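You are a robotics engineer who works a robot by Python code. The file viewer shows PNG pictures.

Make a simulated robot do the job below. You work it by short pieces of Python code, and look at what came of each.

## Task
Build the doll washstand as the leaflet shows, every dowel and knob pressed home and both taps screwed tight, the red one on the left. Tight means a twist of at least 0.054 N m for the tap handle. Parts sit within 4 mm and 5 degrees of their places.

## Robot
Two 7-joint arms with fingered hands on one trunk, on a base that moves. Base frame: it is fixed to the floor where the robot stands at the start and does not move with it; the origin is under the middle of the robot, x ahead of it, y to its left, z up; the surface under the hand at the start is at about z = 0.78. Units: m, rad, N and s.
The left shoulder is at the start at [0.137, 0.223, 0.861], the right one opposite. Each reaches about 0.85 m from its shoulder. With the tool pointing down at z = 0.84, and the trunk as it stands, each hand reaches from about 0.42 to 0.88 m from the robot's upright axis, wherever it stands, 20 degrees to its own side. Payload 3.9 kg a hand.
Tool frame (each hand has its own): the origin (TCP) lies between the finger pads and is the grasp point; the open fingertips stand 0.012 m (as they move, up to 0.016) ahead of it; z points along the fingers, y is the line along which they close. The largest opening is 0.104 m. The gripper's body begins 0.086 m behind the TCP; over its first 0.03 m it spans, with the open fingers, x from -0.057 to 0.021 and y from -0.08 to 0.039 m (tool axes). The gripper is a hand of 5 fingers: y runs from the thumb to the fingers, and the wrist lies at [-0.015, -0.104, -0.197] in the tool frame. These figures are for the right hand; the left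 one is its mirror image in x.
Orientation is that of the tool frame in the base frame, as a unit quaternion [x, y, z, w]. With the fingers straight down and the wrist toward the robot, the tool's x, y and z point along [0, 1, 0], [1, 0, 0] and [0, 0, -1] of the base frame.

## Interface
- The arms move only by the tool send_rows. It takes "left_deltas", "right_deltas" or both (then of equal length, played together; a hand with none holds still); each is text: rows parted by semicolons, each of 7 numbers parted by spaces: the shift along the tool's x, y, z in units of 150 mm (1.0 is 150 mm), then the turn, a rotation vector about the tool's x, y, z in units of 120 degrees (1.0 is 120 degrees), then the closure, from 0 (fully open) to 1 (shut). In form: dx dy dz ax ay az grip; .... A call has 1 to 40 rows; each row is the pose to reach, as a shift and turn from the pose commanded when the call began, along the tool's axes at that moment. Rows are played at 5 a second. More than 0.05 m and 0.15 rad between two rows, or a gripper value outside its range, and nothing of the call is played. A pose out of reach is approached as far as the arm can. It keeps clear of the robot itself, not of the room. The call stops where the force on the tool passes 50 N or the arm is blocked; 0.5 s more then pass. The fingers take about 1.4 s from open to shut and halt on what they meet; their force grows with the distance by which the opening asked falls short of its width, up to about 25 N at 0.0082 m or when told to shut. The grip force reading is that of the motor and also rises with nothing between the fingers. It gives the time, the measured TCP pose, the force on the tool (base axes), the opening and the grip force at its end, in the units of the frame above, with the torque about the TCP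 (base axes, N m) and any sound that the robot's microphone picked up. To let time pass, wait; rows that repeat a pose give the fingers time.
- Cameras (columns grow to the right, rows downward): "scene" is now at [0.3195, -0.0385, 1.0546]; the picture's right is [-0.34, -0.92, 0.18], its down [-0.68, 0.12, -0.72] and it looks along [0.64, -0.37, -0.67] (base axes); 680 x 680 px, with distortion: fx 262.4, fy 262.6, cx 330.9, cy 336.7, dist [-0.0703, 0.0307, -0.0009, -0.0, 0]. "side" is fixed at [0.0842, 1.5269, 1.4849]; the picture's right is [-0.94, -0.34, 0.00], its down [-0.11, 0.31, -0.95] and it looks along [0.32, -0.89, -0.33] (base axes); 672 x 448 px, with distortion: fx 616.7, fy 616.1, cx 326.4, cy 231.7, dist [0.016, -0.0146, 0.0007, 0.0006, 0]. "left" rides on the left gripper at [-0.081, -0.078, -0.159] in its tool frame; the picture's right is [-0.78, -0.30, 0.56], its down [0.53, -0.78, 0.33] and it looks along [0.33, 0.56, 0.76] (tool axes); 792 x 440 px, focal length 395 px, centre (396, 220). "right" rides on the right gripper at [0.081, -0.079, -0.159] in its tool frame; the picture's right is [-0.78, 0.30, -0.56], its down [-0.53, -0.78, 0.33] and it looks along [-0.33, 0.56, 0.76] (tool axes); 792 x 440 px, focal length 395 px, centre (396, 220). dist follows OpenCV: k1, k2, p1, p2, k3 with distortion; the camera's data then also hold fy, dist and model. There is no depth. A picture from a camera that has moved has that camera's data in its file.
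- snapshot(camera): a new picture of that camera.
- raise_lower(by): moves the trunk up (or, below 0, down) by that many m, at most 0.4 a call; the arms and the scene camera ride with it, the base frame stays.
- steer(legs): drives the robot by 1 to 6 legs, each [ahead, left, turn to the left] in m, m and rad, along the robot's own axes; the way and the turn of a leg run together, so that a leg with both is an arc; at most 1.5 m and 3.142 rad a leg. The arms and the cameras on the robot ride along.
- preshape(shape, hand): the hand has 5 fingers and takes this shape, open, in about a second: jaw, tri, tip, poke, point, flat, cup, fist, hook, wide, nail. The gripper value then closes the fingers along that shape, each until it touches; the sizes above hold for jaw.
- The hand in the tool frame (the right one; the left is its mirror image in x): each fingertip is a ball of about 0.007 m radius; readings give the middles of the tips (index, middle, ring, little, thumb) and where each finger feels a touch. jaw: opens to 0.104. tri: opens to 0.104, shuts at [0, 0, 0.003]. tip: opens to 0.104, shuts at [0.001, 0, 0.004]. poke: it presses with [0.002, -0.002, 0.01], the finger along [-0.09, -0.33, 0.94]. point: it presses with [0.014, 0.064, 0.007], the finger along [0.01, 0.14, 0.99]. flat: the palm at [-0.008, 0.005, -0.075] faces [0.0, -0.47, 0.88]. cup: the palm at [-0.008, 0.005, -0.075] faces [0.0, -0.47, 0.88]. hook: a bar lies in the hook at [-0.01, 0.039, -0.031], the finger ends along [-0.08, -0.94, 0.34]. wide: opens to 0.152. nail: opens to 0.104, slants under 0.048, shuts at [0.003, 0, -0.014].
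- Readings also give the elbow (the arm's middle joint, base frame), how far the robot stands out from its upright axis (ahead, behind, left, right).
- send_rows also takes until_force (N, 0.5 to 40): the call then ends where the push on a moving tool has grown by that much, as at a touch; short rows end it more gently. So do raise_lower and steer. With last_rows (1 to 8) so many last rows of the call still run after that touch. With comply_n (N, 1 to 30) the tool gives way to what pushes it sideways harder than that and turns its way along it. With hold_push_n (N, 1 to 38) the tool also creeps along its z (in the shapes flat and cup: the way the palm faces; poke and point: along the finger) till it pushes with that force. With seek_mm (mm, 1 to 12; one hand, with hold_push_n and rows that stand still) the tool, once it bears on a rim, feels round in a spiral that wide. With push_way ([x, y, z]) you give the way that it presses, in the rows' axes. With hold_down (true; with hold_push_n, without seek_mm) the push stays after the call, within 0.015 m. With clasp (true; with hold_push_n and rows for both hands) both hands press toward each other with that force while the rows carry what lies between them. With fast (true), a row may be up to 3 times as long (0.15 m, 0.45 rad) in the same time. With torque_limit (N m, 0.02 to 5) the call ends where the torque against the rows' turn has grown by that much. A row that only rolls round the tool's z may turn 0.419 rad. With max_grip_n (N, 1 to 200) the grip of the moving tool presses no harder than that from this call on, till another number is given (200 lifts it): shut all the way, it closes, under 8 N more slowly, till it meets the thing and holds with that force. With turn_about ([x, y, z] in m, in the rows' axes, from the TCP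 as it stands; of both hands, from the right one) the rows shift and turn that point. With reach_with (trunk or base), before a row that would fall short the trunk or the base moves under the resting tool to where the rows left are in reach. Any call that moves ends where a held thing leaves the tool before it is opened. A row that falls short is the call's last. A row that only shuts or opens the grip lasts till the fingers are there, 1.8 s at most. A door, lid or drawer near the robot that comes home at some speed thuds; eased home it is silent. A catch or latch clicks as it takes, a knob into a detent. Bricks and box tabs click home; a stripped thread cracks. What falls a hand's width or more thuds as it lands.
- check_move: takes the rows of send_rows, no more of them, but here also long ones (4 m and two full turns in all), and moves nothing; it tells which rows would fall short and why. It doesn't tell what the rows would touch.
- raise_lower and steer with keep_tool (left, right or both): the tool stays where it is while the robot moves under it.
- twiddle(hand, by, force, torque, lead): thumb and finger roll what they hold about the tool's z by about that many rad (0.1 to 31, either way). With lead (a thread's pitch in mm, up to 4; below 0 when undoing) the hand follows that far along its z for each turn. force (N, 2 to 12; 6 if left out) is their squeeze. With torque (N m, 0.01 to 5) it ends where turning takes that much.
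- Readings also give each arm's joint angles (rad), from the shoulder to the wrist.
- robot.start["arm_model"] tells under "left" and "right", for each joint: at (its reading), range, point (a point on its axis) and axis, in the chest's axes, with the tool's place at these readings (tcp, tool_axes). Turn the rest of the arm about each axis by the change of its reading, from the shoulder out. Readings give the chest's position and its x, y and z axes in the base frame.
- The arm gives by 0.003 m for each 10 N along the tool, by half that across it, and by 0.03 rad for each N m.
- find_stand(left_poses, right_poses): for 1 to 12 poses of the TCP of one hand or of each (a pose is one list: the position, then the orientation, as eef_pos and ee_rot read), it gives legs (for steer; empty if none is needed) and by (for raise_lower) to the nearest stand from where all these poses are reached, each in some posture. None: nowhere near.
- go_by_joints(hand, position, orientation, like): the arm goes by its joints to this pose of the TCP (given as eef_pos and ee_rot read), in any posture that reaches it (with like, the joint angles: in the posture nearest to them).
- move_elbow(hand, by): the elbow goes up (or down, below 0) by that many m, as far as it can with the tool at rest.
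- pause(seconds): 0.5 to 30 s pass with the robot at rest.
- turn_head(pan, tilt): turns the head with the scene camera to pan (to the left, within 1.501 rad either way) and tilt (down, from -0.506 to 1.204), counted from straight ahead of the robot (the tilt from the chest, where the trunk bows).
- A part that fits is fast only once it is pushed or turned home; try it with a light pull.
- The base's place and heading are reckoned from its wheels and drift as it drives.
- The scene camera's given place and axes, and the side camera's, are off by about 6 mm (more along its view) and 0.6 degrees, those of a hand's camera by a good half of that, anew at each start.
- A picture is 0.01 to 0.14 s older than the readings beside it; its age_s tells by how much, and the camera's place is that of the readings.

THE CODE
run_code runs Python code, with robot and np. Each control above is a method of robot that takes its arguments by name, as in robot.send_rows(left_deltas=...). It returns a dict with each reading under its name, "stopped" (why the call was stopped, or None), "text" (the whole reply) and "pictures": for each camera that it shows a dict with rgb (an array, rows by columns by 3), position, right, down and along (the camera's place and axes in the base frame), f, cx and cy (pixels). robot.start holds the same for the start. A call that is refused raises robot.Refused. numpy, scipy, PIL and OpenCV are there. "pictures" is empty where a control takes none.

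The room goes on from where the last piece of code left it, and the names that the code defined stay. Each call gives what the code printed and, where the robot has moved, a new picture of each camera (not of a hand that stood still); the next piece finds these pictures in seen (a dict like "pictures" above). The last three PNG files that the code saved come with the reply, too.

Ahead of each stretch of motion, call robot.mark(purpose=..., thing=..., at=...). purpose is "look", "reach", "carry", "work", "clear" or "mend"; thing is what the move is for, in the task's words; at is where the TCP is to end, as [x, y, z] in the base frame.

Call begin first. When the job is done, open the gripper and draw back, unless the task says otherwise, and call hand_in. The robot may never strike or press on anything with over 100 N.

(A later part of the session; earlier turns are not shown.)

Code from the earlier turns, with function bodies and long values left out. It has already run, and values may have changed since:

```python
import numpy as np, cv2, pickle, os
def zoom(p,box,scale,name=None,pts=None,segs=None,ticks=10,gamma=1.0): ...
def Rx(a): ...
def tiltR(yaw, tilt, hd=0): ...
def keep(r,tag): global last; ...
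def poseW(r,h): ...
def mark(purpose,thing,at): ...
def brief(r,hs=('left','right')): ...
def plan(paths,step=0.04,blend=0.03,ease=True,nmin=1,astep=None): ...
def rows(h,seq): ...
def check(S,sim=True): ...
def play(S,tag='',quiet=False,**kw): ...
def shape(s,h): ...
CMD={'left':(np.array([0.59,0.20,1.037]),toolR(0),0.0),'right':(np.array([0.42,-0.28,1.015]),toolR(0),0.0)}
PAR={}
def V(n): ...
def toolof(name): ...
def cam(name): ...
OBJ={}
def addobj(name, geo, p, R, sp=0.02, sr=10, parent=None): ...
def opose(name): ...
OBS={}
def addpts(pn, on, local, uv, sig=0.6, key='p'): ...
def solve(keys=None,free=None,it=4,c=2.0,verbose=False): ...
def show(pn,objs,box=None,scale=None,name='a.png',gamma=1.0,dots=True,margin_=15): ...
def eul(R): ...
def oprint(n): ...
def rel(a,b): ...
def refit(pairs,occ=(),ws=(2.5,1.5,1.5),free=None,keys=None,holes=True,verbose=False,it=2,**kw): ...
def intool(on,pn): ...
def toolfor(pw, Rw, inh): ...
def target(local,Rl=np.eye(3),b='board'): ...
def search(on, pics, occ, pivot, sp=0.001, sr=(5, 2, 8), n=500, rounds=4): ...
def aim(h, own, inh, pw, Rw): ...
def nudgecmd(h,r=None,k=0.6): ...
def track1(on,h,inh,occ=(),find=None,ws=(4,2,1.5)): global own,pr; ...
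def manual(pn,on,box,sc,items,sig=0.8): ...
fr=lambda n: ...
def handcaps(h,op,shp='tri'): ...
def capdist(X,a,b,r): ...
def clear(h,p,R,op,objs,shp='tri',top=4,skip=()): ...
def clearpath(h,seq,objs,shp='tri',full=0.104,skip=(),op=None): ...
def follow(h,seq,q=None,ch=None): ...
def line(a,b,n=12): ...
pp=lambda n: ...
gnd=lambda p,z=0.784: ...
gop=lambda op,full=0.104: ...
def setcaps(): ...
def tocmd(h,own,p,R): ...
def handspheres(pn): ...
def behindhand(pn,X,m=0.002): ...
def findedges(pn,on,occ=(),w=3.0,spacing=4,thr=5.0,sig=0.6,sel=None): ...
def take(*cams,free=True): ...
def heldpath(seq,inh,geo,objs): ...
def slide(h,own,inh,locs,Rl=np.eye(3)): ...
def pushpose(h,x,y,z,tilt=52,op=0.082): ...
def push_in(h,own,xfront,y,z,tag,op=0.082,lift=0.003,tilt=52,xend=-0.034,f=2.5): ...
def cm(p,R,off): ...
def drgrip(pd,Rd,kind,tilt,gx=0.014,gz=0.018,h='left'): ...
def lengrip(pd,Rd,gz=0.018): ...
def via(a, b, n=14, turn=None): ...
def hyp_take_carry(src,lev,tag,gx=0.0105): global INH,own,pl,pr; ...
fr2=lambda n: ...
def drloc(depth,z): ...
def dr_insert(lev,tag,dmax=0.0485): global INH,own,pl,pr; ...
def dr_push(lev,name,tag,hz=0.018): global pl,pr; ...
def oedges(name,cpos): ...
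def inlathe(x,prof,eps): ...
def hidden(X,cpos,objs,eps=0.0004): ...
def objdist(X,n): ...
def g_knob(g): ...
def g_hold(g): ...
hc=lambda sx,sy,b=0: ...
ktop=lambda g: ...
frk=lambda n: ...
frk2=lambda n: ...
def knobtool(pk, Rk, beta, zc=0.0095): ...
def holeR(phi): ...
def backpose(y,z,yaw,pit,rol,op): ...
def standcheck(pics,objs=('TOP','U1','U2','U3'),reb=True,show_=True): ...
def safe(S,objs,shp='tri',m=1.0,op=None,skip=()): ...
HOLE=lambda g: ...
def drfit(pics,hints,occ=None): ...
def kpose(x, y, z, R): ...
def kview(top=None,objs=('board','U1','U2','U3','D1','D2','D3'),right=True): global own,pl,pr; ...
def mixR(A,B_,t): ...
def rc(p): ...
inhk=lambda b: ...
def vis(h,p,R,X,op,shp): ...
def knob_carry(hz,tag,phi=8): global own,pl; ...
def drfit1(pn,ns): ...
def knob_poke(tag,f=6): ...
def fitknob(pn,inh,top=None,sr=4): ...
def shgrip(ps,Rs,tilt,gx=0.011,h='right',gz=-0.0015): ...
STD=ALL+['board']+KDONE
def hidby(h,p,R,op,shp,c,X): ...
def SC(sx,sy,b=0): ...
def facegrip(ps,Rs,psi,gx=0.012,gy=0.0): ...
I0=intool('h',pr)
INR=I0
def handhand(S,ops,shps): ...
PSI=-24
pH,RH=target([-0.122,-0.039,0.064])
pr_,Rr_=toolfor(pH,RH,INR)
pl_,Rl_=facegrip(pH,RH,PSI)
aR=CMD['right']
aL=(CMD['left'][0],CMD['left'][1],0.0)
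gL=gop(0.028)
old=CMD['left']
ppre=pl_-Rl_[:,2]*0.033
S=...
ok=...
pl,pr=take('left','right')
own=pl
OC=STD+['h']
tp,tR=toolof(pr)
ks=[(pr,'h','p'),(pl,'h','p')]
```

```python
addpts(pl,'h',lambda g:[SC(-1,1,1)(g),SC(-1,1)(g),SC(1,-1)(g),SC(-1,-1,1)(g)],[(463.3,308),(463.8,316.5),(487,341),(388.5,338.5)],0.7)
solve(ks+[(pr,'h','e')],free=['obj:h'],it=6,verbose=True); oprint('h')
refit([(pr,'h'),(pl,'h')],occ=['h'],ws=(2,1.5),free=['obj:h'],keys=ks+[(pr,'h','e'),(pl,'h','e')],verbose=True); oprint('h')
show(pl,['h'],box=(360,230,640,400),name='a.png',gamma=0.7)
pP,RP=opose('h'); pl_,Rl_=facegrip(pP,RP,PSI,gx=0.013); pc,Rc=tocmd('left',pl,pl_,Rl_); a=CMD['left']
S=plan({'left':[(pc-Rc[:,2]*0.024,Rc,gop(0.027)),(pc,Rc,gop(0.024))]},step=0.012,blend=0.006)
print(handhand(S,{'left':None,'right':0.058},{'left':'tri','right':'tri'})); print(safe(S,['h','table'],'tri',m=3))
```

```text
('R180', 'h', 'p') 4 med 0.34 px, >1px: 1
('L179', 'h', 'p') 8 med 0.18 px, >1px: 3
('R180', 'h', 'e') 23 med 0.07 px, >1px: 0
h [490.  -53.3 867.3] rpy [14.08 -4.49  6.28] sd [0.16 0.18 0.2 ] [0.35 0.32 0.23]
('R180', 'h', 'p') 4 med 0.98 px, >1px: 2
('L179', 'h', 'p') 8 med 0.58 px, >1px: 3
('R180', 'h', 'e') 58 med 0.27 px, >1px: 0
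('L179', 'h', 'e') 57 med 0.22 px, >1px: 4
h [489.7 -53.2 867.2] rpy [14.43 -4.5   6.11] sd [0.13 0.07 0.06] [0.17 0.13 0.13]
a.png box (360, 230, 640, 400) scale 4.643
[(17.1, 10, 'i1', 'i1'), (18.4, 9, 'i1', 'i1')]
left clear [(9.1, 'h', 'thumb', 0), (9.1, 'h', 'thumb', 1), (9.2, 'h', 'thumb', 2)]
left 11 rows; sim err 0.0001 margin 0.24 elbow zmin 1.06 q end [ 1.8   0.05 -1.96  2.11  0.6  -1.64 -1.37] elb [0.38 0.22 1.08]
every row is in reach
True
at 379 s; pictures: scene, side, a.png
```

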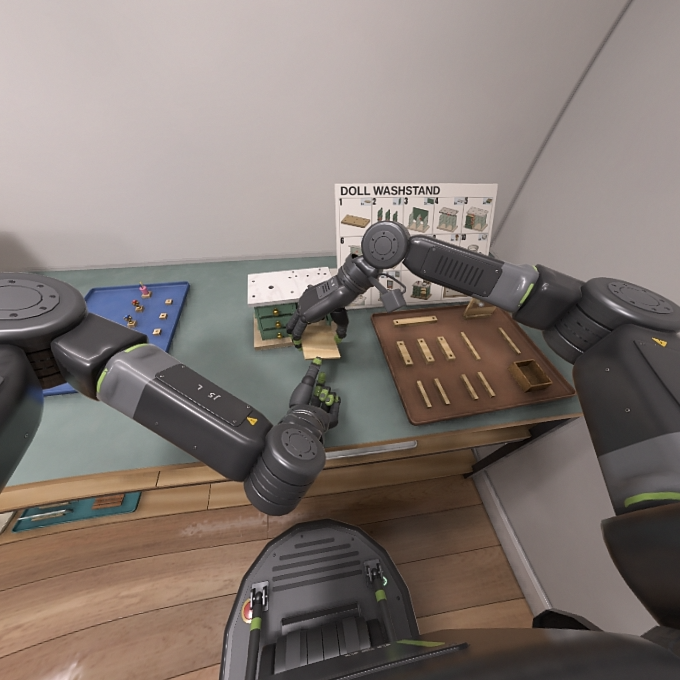

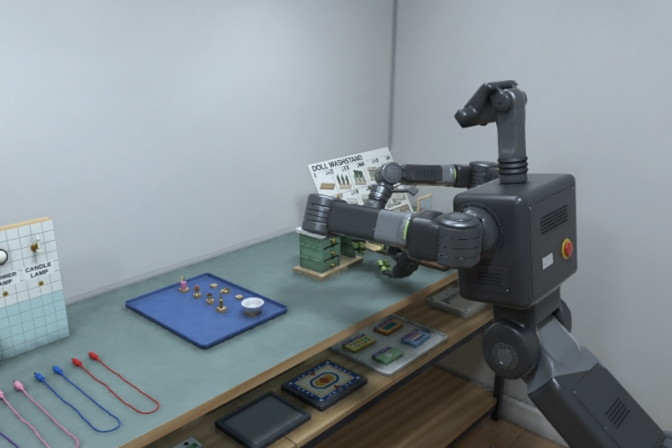

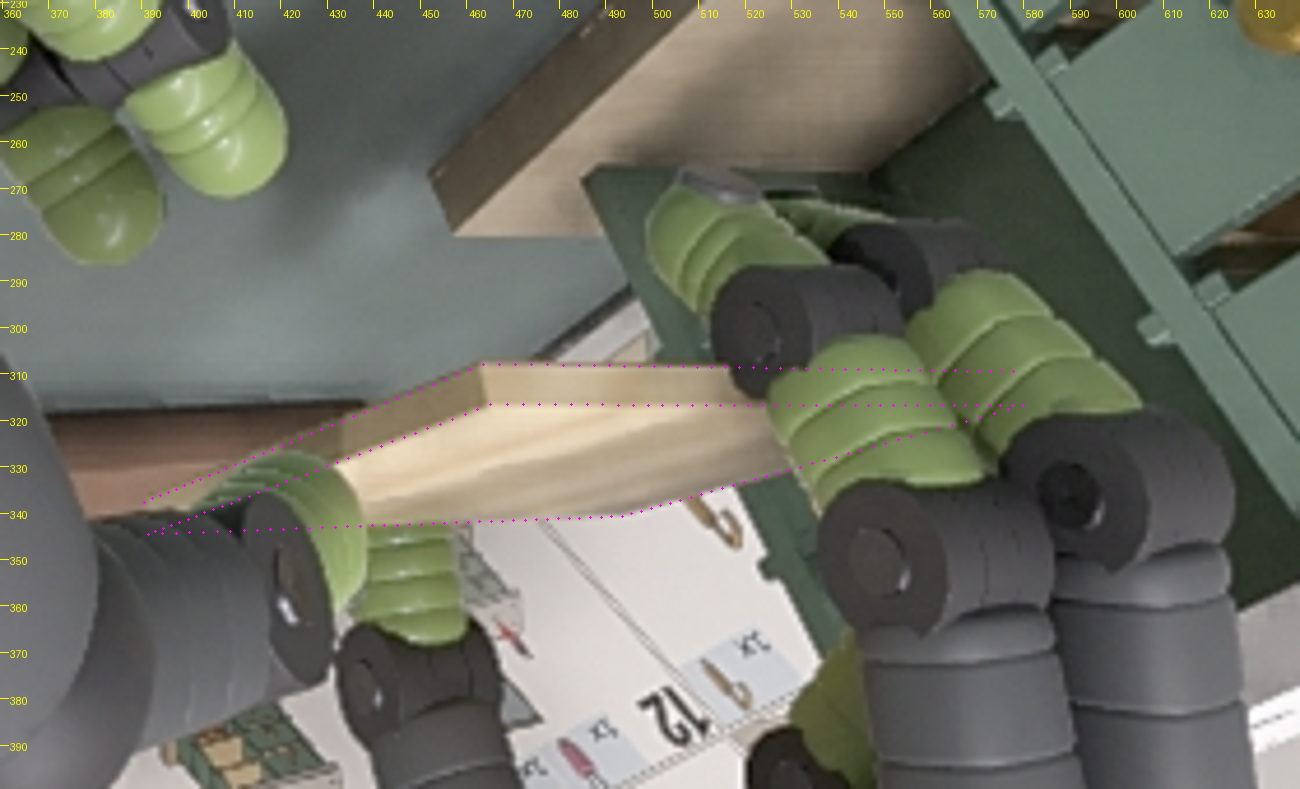

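```python
pl_,Rl_=facegrip(pP,RP,PSI,gx=0.014,gy=-0.003); pc,Rc=tocmd('left',pl,pl_,Rl_)
S=plan({'left':[(pc-Rc[:,2]*0.024,Rc,gop(0.027)),(pc,Rc,gop(0.022))]},step=0.016,blend=0.006,astep=0.075); S['left'].append((pc,Rc,1.0))
mark('reach','shelf',pl_); r=play(S,'s2 take',max_grip_n=6); brief(r,['right']); print(r['left_fingertips'])
def twoview(objs=('board','U1','U2','U3','TOP'),cams=('left','right')):
    global pl,pr
    out=[]
    for c_ in cams:
        old=pl if c_=='left' else pr; pv=V('pic:'+old).copy(); n=take(c_); PAR['pic:'+n]['v'][:]=pv; out.append(n)
        if c_=='left': pl=n
        else: pr=n
    refit([(p,o) for p in out for o in objs],occ=STD+['h'],ws=(5,3,2,1.5),free=['pic:'+p for p in out]); print([V('pic:'+p) for p in out])
twoview()
for k in [k for k in OBS if k[1]=='h']: del OBS[k]
addobj('h','shelf',pP,RP,0.002,3); refit([(pr,'h'),(pl,'h')],occ=['h'],ws=(3,2,1.5),free=['obj:h'],verbose=True); oprint('h'); INH=intool('h',pl); print(INH[0]*1000)
show(pl,['h'],name='a.png',gamma=0.7,margin_=50); show(pr,['h'],name='b.png',gamma=0.7,margin_=40)
```

```text
t=382.1 stopped=None
  left [ 0.4617 -0.0565  0.8622] yaw 77.98 z [ 0.9543 -0.2979 -0.0253] F [ 0.5 -0.4 -0.5] M [ 0.03 -0.04 -0.01] open 0.0009 gf 6.4 
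     q [1.794, 0.04, -1.962, 2.107, 0.599, -1.649, -1.372] elb [0.383 0.217 1.075]
  | left_touch: [[-0.0085, 0.0024, 0.0039], [0.0079, 0.0023, 0.0041], -, -, [0.0003, -0.0037, 0.0028]]
  | right_touch: [[0.0091, 0.0377, -0.0127], -, -, -, [-0.0005, -0.0298, 0.0]]
  | left joints allow a turn about the tool's z of: [0.873, -2.793]
  meas-cmd left [ 0.1  0.8 -0.4] [ 0.06 -0.11 -0.06]
t=382.1 stopped=None
  right [ 0.4959 -0.0567  0.8609] yaw 92.12 z [ 0.0011  0.0145 -0.9999] F [ 0.4 -0.1 -1.4] M [-0.04 -0.01 -0.05] open 0.0568 gf 5.2 
     q [1.627, 0.634, -1.445, 1.625, 1.902, -1.115, -0.707] elb [ 0.329 -0.402  1.038]
  | left_touch: [[-0.0085, 0.0024, 0.0039], [0.0079, 0.0023, 0.0041], -, -, [0.0003, -0.0037, 0.0028]]
  | right_touch: [[0.0091, 0.0377, -0.0127], -, -, -, [-0.0005, -0.0298, 0.0]]
  | left joints allow a turn about the tool's z of: [0.873, -2.793]
[[-0.009, 0.0069, 0.0047], [0.0076, 0.0089, 0.0044], [0.0259, -0.0073, -0.0576], [0.0363, -0.0069, -0.064], [0.0007, -0.0089, 0.0031]]
[array([-0.0015, -0.0005, -0.0012, -0.001 ,  0.004 ,  0.0014]), array([0.0007, 0.0009, 0.0003, 0.0007, 0.0011, 0.0022])]
('R182', 'h', 'e') 53 med 0.35 px, >1px: 0
('L181', 'h', 'e') 78 med 0.18 px, >1px: 1
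h [489.9 -53.5 867.1] rpy [14.24 -5.59  7.11] sd [0.13 0.06 0.06] [0.17 0.12 0.12]
[-13.5712  -2.9561  26.3618]
a.png box (302, 203, 597, 388) scale 4.407
b.png box (247, 140, 522, 423) scale 3.534
at 382 s; pictures: scene, left, side, a.png, b.png
```

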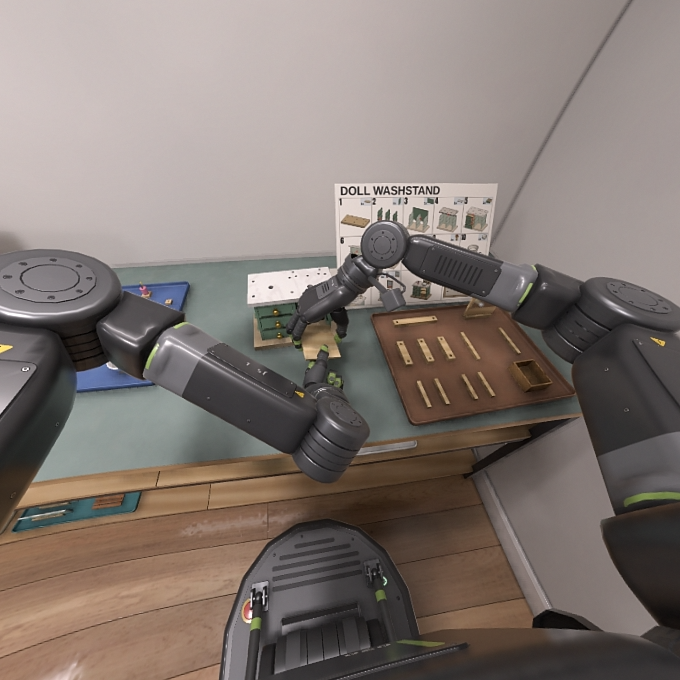

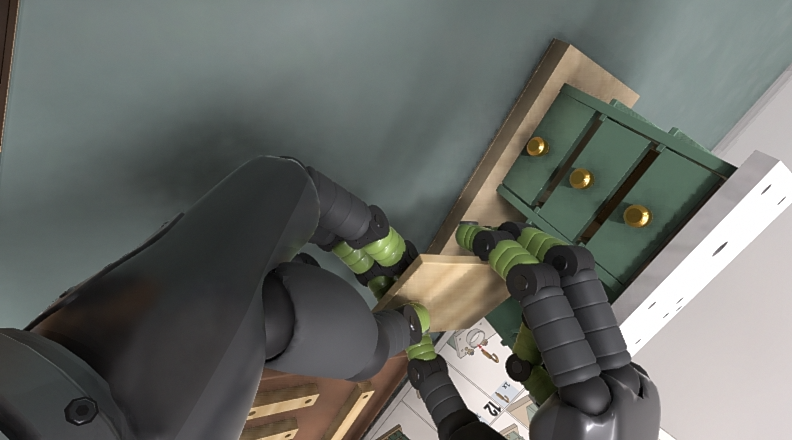

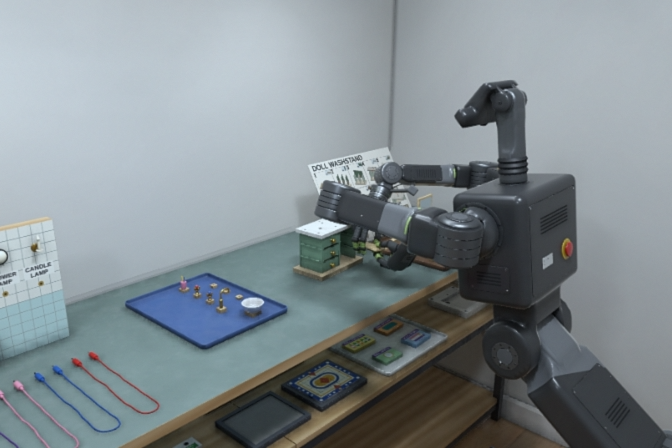

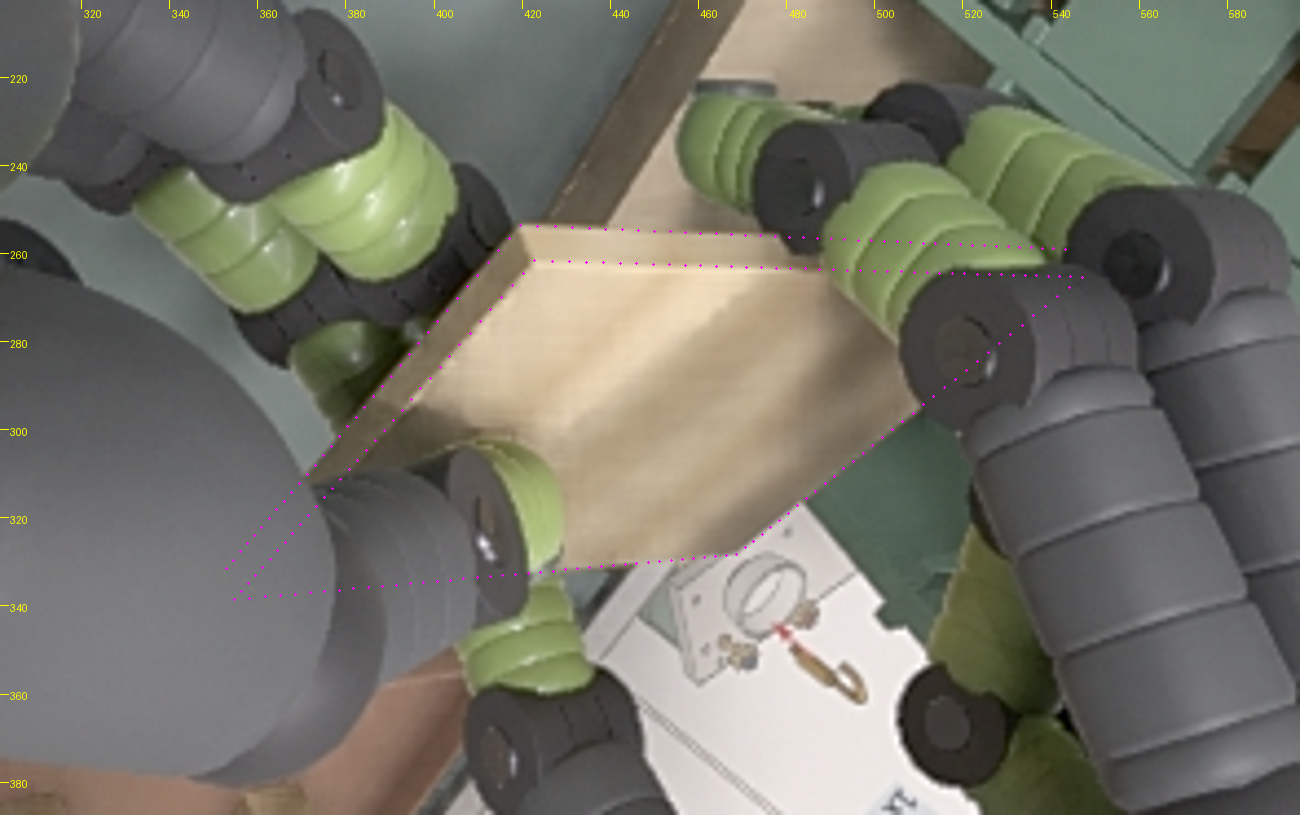

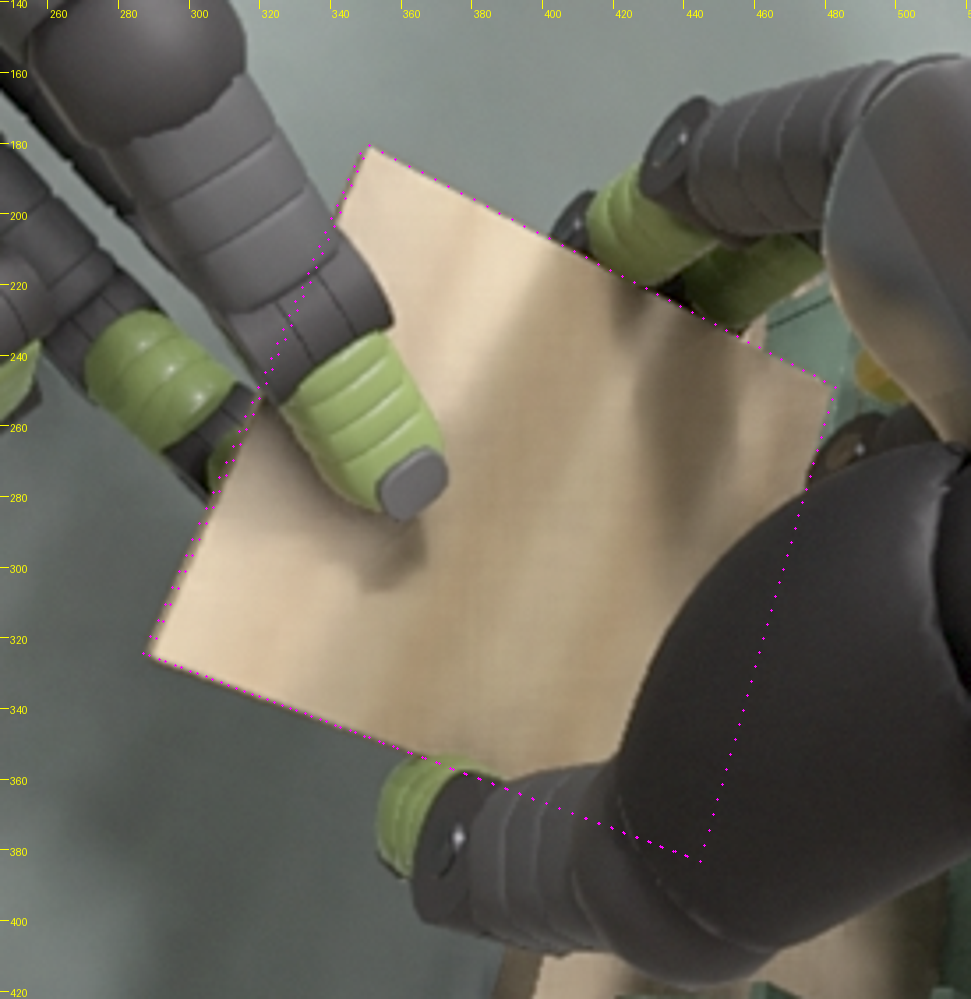

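```python
p,R,_=CMD['right']; gR=gop(0.095); pO,RO=np.array([0.485,-0.215,0.89]),tiltR(68,30,25)
mark('clear','shelf',pO); r=play({'right':[(p,R,gR)]},'s2 release',quiet=True); print(r['right_opening'],r['stopped'],r.get('left_touch'),r.get('right_touch'))
pv=V('pic:'+pl).copy(); I1=track1('h','left',INH,ws=(3,2,1.5)); pl=own; PAR['pic:'+pl]['v'][:]=pv; print(I1[0]*1000,eul(INH[1].T@I1[1]))
show(pl,['h'],name='a.png',gamma=0.7,margin_=50)
```

```text
0.0961 None [[-0.0085, 0.002, 0.0042], [0.0086, 0.0015, 0.0046], None, None, [0.0, -0.0034, 0.0028]] None
88 med 0.16 h [489.4 -51.7 869.2] rpy [13.77 -4.68  6.98] sd [1.08 0.66 0.68] [0.2  0.22 0.17]
[-14.3801  -3.5199  24.0218] [-0.51  1.11 -0.33]
a.png box (305, 203, 600, 391) scale 4.407
at 384 s; pictures: scene, right, side, a.png
```

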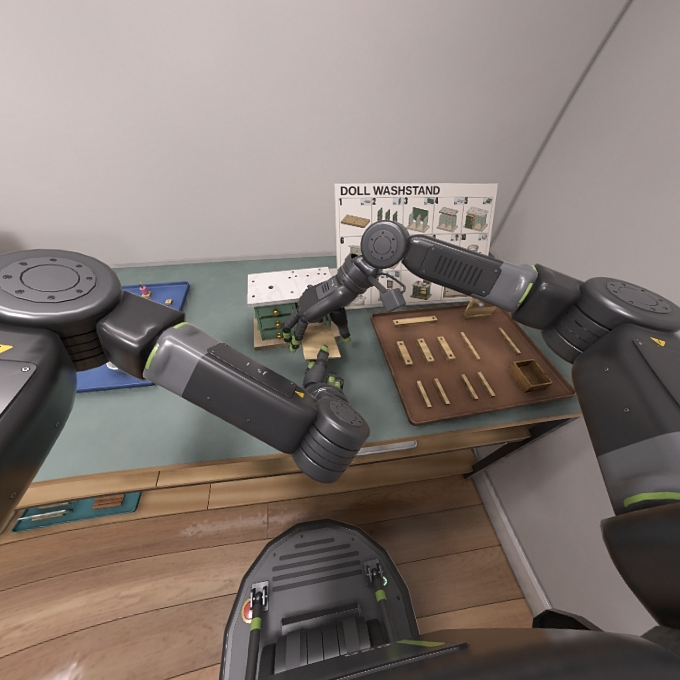

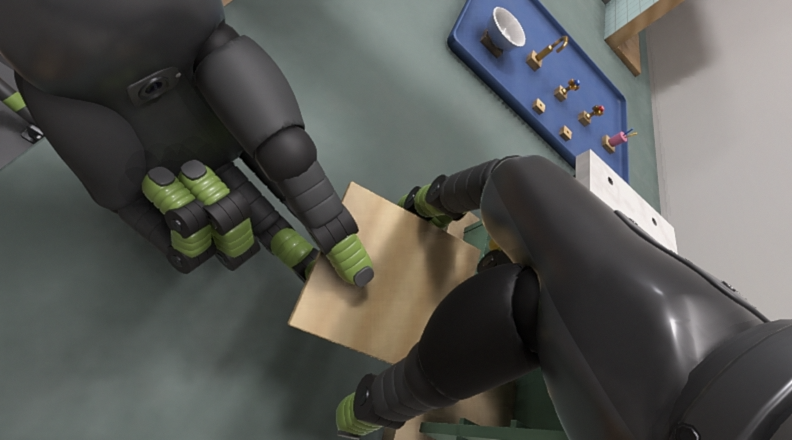

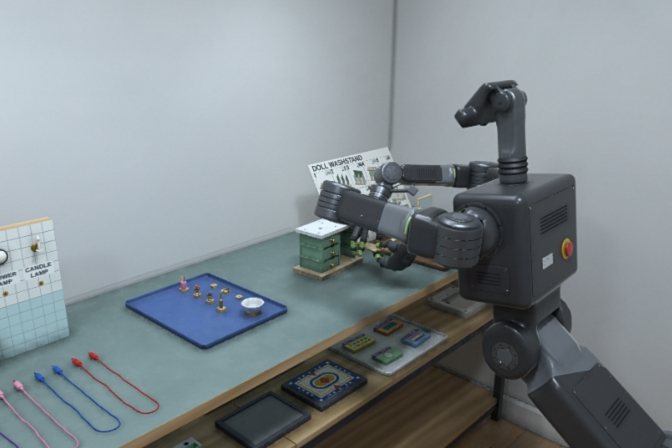

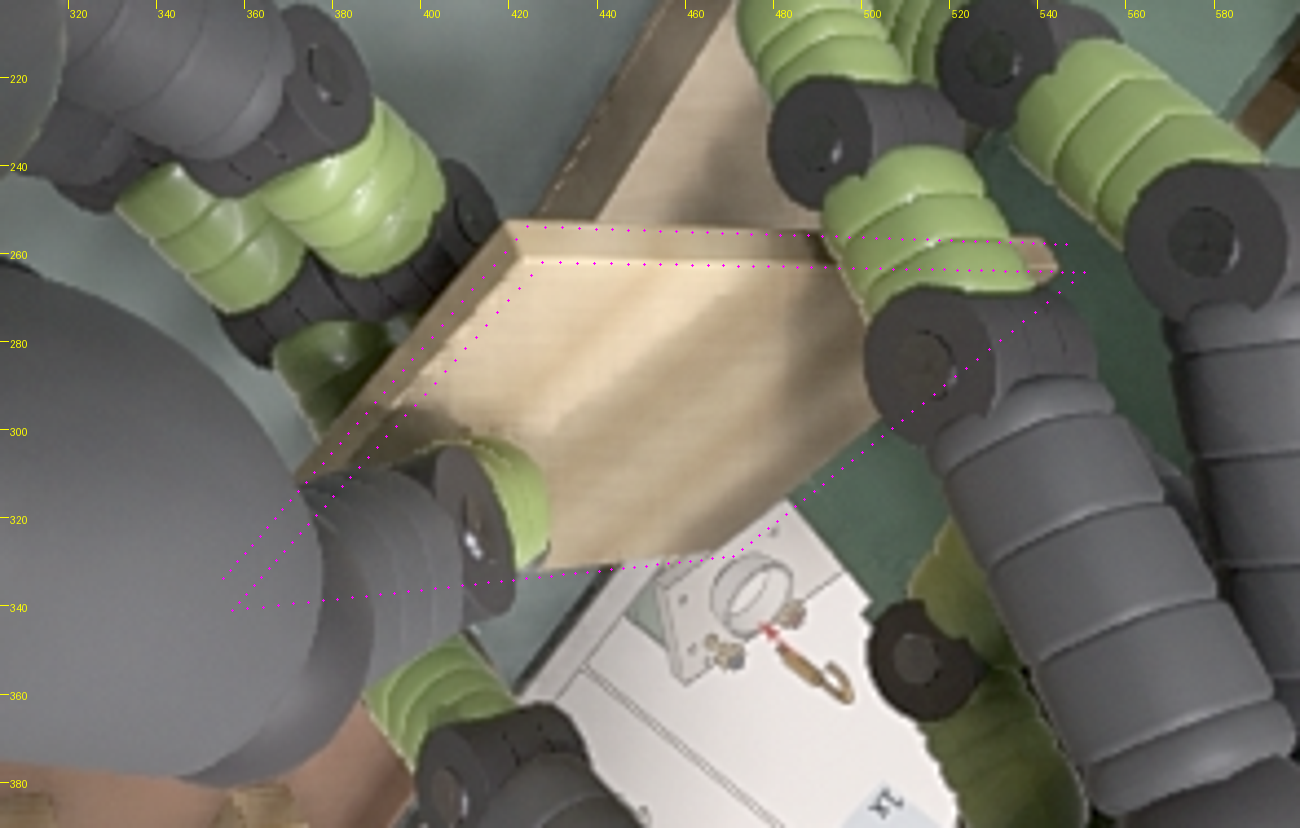

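```python
aR=CMD['right']; SR=plan({'right':[(aR[0]+[0,-0.003,0.045],aR[1],gR),(np.array([0.488,-0.15,0.91]),mixR(aR[1],RO,0.5),gR),(pO,RO,gR)]},step=0.022,blend=0.015)['right']
pc,Rc=aim('left',pl,INH,*target([-0.088,-0.039,0.0465])); aL=CMD['left']
SL=plan({'left':[(pc,Rc,1.0)]},step=0.008,blend=0.0,astep=0.05)['left']; n=max(len(SR),len(SL)+3); S={'right':SR+[SR[-1]]*(n-len(SR)),'left':[aL]*(n-len(SL))+SL}
print(n,handhand(S,{'left':0.003,'right':0.095},{'left':'tri','right':'tri'}),heldpath(S['left'],INH,'shelf',STD+['table']))
addobj('h','shelf',*[x for x in (lambda tp,tR:(tp+tR@INH[0],tR@INH[1]))(*toolof(pl))],0.002,2)
if safe({'right':S['right']},STD+['table','h'],'tri',m=2) and safe({'left':S['left']},STD+['table'],'tri',m=4,op=0.003):
    mark('carry','shelf',pc); r=play(S,'s2 front')
def trackL(find=None,ws=(3,2,1.5),cams=('left','right'),sp=0.0015,sr=2):
    global INH,own
    for k in [k for k in OBS if k[1]=='h']: del OBS[k]
    geo=OBJ['h']['geo']; p_,R_=poseW(last,'left'); addobj('h',geo,p_+V('pic:'+pl)[:3]+R_@INH[0],R_@INH[1],sp,sr)
    twoview(cams=cams); own=pl; tp,tR=toolof(pl); addobj('h',geo,tp+tR@INH[0],tR@INH[1],sp,sr); pics=[pl,pr][:len(cams)]
    if find: search('h',pics,STD+['h'],tp,**find)
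    refit([(p,'h') for p in pics],occ=STD+['h'],ws=ws,free=['obj:h'],verbose=True); p_,R_=rel('h','board'); print('in board',np.round(p_*1000,2),eul(R_))
    I=intool('h',pl); print('in hand',np.round((I[0]-INH[0])*1000,2),eul(INH[1].T@I[1])); INH=I
    if geo=='shelf': print('far corners',[np.round((p_+R_@[0.04,s*0.03533,-0.004])*1000,2) for s in (1,-1)])
    show(pl,['h','U1','U2','board'],name='a.png',gamma=0.7)
    if len(cams)>1: show(pr,['h','U1','U2'],name='b.png',gamma=0.7)
trackL()
```

```text
13 [(28.9, 4, 'thumb', 'i1'), (32.5, 5, 'thumb', 'i1')] [(7.6, 'U1', 12), (9.1, 'U1', 11), (12.3, 'U1', 10), (17.0, 'U1', 9)]
right clear [(6.7, 'h', 'm1', 2), (7.2, 'h', 'm1', 3), (8.4, 'h', 'm1', 1)]
right 13 rows; sim err 0.0001 margin 0.43 elbow zmin 1.04 q end [ 1.41  1.35 -1.34  2.08  1.85 -0.5  -0.82] elb [ 0.14 -0.54  1.04]
every row is in reach
left clear [(13.4, 'table', 'i3', 37), (13.8, 'table', 'm3', 36), (14.1, 'table', 'm3', 35)]
left 13 rows; sim err 0.0001 margin 0.37 elbow zmin 1.05 q end [ 1.72  0.24 -1.98  2.07  0.4  -1.29 -1.33] elb [0.37 0.28 1.05]
every row is in reach
t=387.0 stopped=None
  right [ 0.4855 -0.2165  0.8906] yaw 71.96 z [ 0.4536  0.2112 -0.8658] F [-0.3  0.7 -0.3] M [ 0.01 -0.01 -0.02] open 0.0961 gf 0.1 
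     q [1.382, 1.358, -1.299, 2.093, 1.831, -0.508, -0.801] elb [ 0.137 -0.541  1.037]
  left [ 0.4974 -0.0565  0.8379] yaw 142.58 z [ 0.9242 -0.3818 -0.0097] F [ 0.   0.2 -0.1] M [ 0.02  0.01 -0.01] open 0.0005 gf 6.3 
     q [1.723, 0.239, -1.976, 2.079, 0.398, -1.297, -1.337] elb [0.375 0.283 1.053]
  | left_touch: [[-0.0086, 0.0019, 0.0037], [0.008, 0.0023, 0.0036], -, -, [-0.001, -0.003, 0.0028]]
  | left joints allow a turn about the tool's z of: [1.571, -3.316]
  | right joints allow a turn about the tool's z of: [0.175, -3.142]
  meas-cmd right [ 0.5 -1.5  0.6] [ 0.07  0.01 -0.15]
  meas-cmd left [ 0.3 -0.9 -0.5] [ 0.23 -0.17 -0.2 ]
[array([-0.0009, -0.0002, -0.0007, -0.0015,  0.0006,  0.0057]), array([-0.0001, -0.0001,  0.0002, -0.0019,  0.0024,  0.0024])]
('L184', 'h', 'e') 129 med 0.18 px, >1px: 1
('R185', 'h', 'e') 93 med 0.22 px, >1px: 4
in board [-87.52 -38.23  46.51] [-1.56 -0.02  1.48]
in hand [-0.66  0.11 -0.25] [-1.56  0.2   1.26]
far corners [array([-48.44,  -2.  ,  41.57]), array([-46.61, -72.61,  43.49])]
a.png box (339, 0, 764, 440) scale 2.273
b.png box (277, 68, 486, 264) scale 5.102
at 387 s; pictures: scene, right, left, side, a.png, b.png
```

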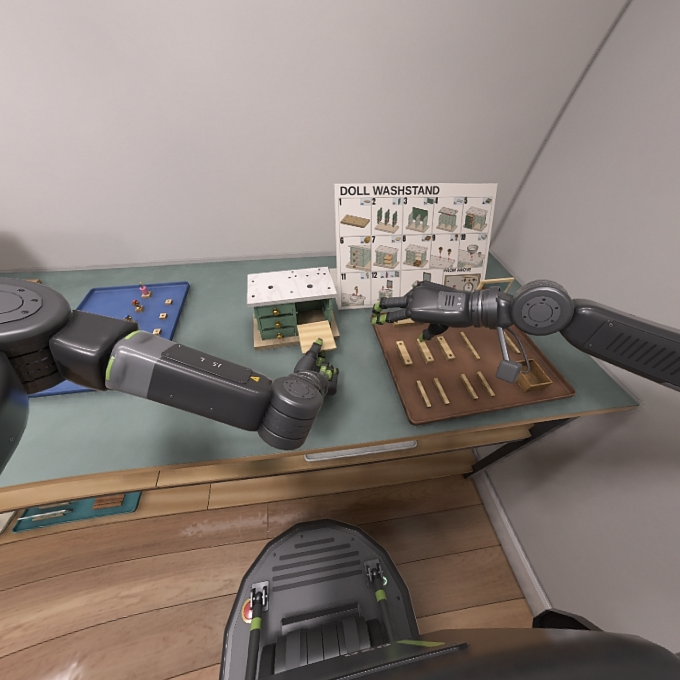

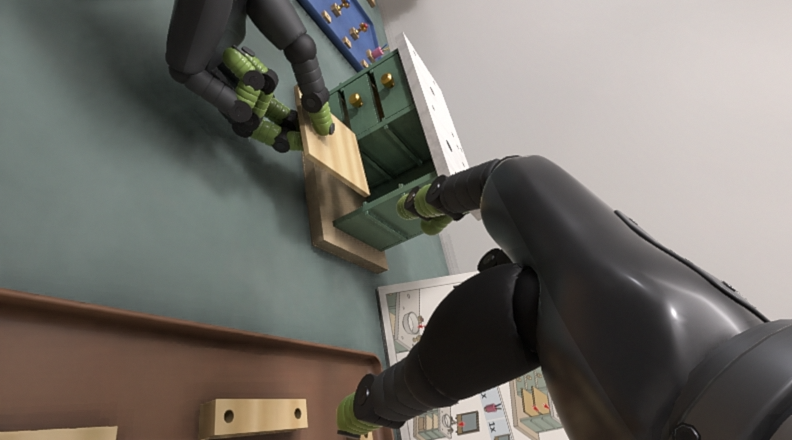

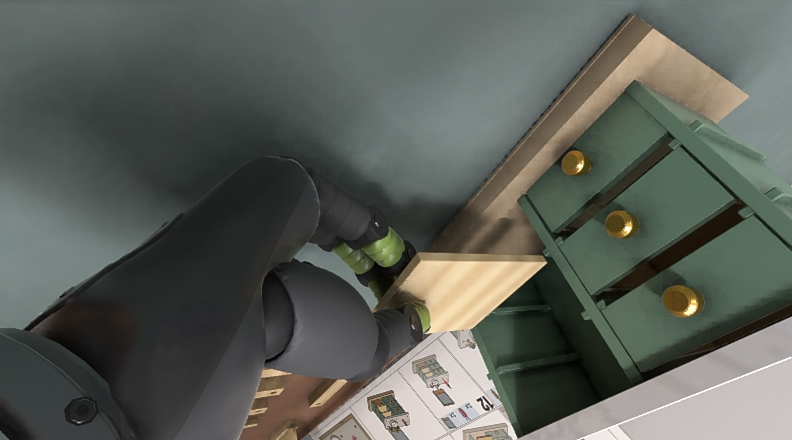

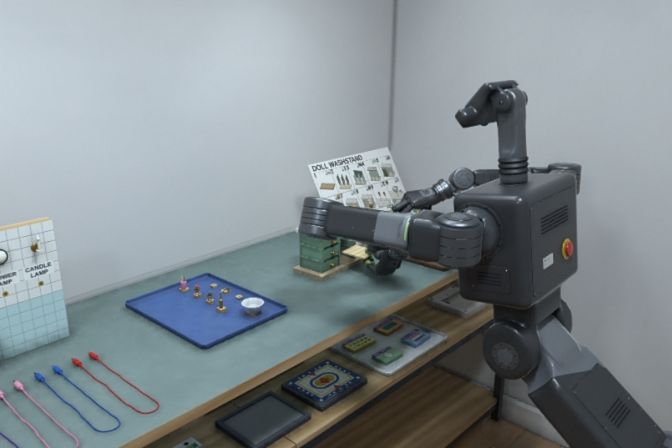

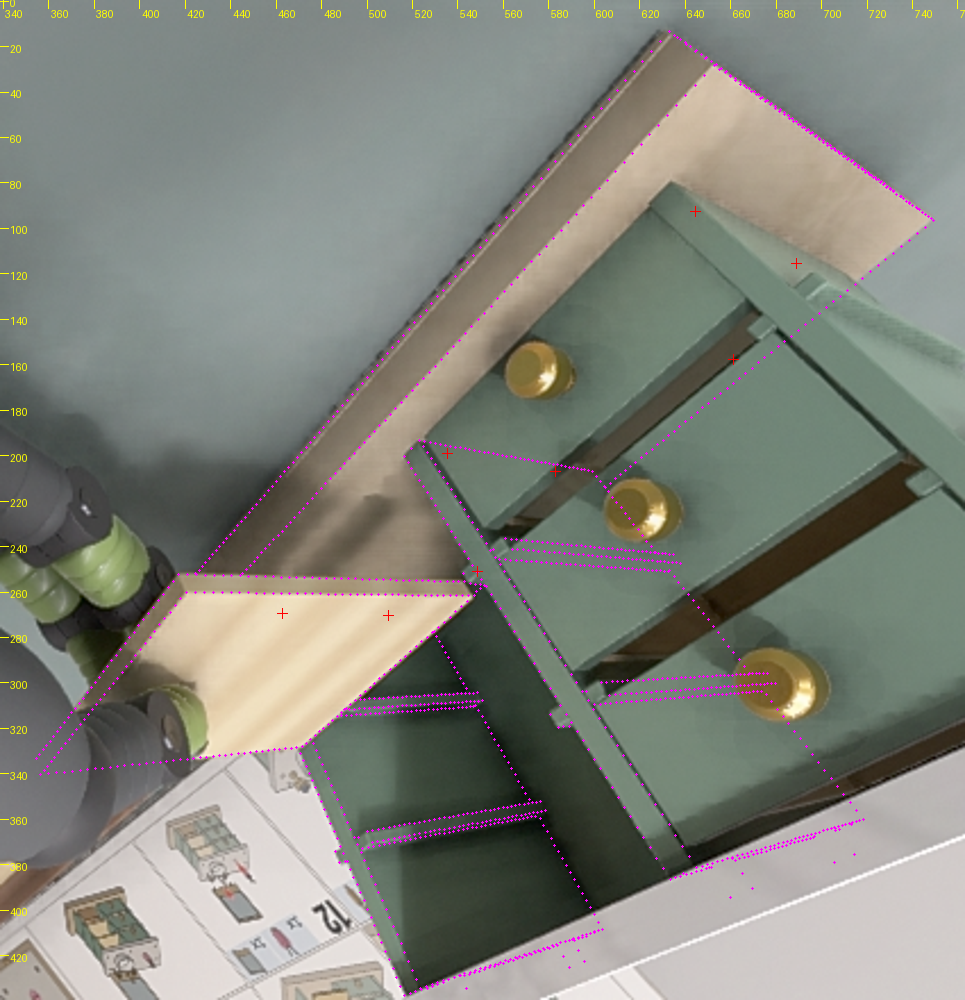

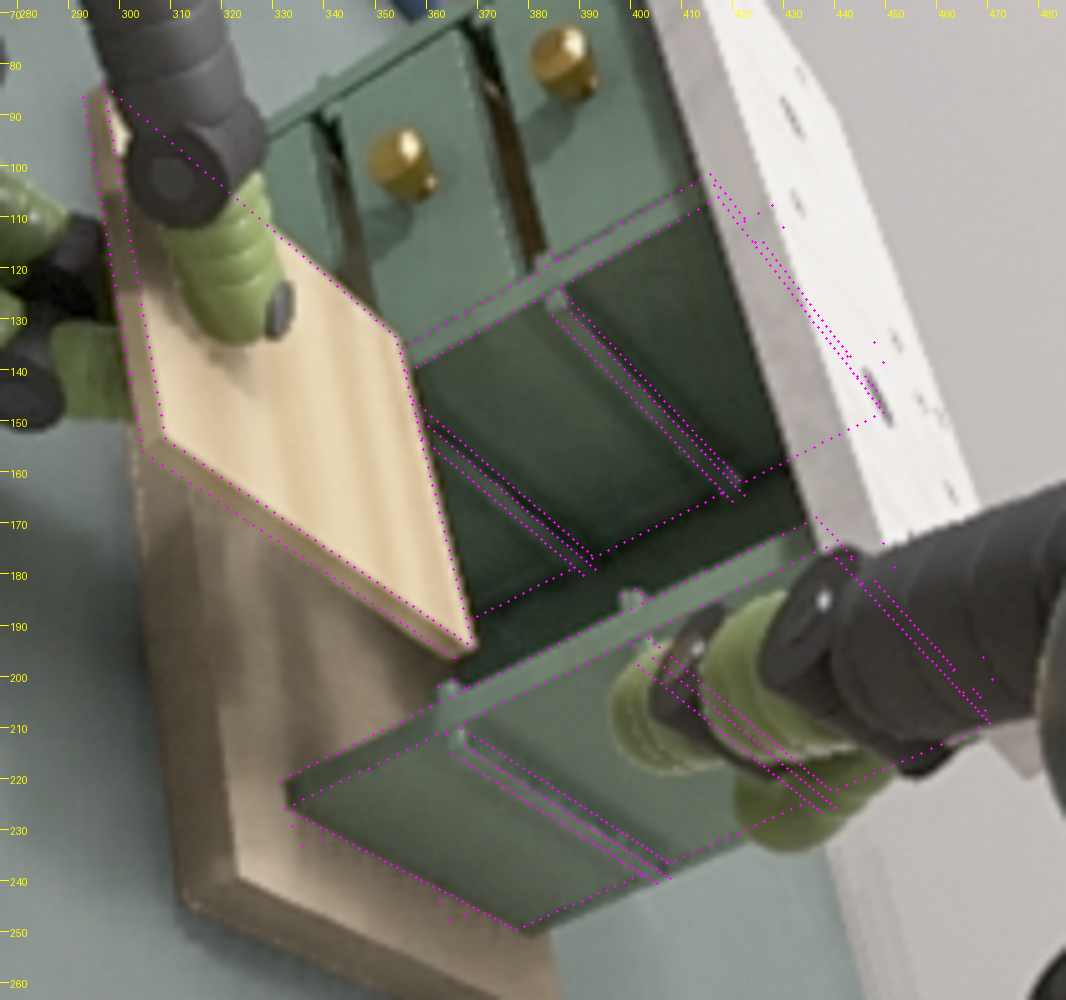

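```python
manual(pr,'h',(277,68),5.102,[(SC(1,-1),(477,645)),(SC(-1,-1),(164,438))],0.4)
solve([(pr,'h','p'),(pr,'h','e'),(pl,'h','e')],free=['obj:h']); refit([(pl,'h'),(pr,'h')],occ=STD+['h'],ws=(1.2,1.2),free=['obj:h'],verbose=True)
p_,R_=rel('h','board'); print(np.round(p_*1000,2),eul(R_),[np.round((p_+R_@[0.04,s*0.03533,-0.004])*1000,2) for s in (1,-1)]); INH=intool('h',pl)
seq=[(*aim('left',pl,INH,*target([x,-0.039,0.0455])),1.0) for x in (-0.0855,-0.0835,-0.082)]
mark('carry','shelf',seq[-1][0]); r=play({'left':seq},'s2 near',until_force=2); trackL(sp=0.0007,sr=1,ws=(2,1.5,1.2))
zoom(cam(pl),(500,215,600,300),11,'a.png',gamma=0.7); zoom(cam(pr),(335,120,405,215),10,'b.png',gamma=0.7)
```

```text
('L184', 'h', 'e') 128 med 0.17 px, >1px: 1
('R185', 'h', 'e') 92 med 0.21 px, >1px: 2
('R185', 'h', 'p') 4 med 0.35 px, >1px: 0
('L184', 'h', 'e') 127 med 0.17 px, >1px: 1
('R185', 'h', 'e') 92 med 0.22 px, >1px: 2
('R185', 'h', 'p') 4 med 0.36 px, >1px: 0
[-87.55 -38.18  46.54] [-1.54 -0.02  1.48] [array([-48.47,  -1.95,  41.61]), array([-46.65, -72.56,  43.5 ])]
t=388.1 stopped=None
  left [ 0.5031 -0.0557  0.8374] yaw 109.93 z [ 0.9165 -0.3997 -0.0192] F [-0.2 -0.9  0.2] M [-0.02  0.    0.02] open 0.0005 gf 6.0 
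     q [1.735, 0.244, -1.981, 2.065, 0.415, -1.265, -1.37] elb [0.376 0.285 1.057]
  | left_touch: [[-0.008, 0.0021, 0.0039], [0.0078, 0.0018, 0.0039], -, -, [-0.0009, -0.0035, 0.0029]]
  | left joints allow a turn about the tool's z of: [1.571, -3.491]
  meas-cmd left [ 0.5 -0.4  0.1] [-0.16 -0.18  0.14]
[array([-0.0015, -0.    , -0.0012, -0.0029,  0.0031,  0.0053]), array([-0.0002, -0.0002,  0.0005, -0.0009,  0.0034,  0.0029])]
('L186', 'h', 'e') 129 med 0.14 px, >1px: 0
('R187', 'h', 'e') 90 med 0.25 px, >1px: 3
in board [-82.51 -39.2   45.12] [-0.28  0.12  0.23]
in hand [0.03 0.05 0.08] [ 0.01 -0.09 -0.01]
far corners [array([-42.66,  -3.73,  40.87]), array([-42.38, -74.39,  41.21])]
a.png box (339, 0, 763, 440) scale 2.273
b.png box (282, 74, 485, 265) scale 5.236
at 388 s; pictures: scene, left, side, a.png, b.png
```

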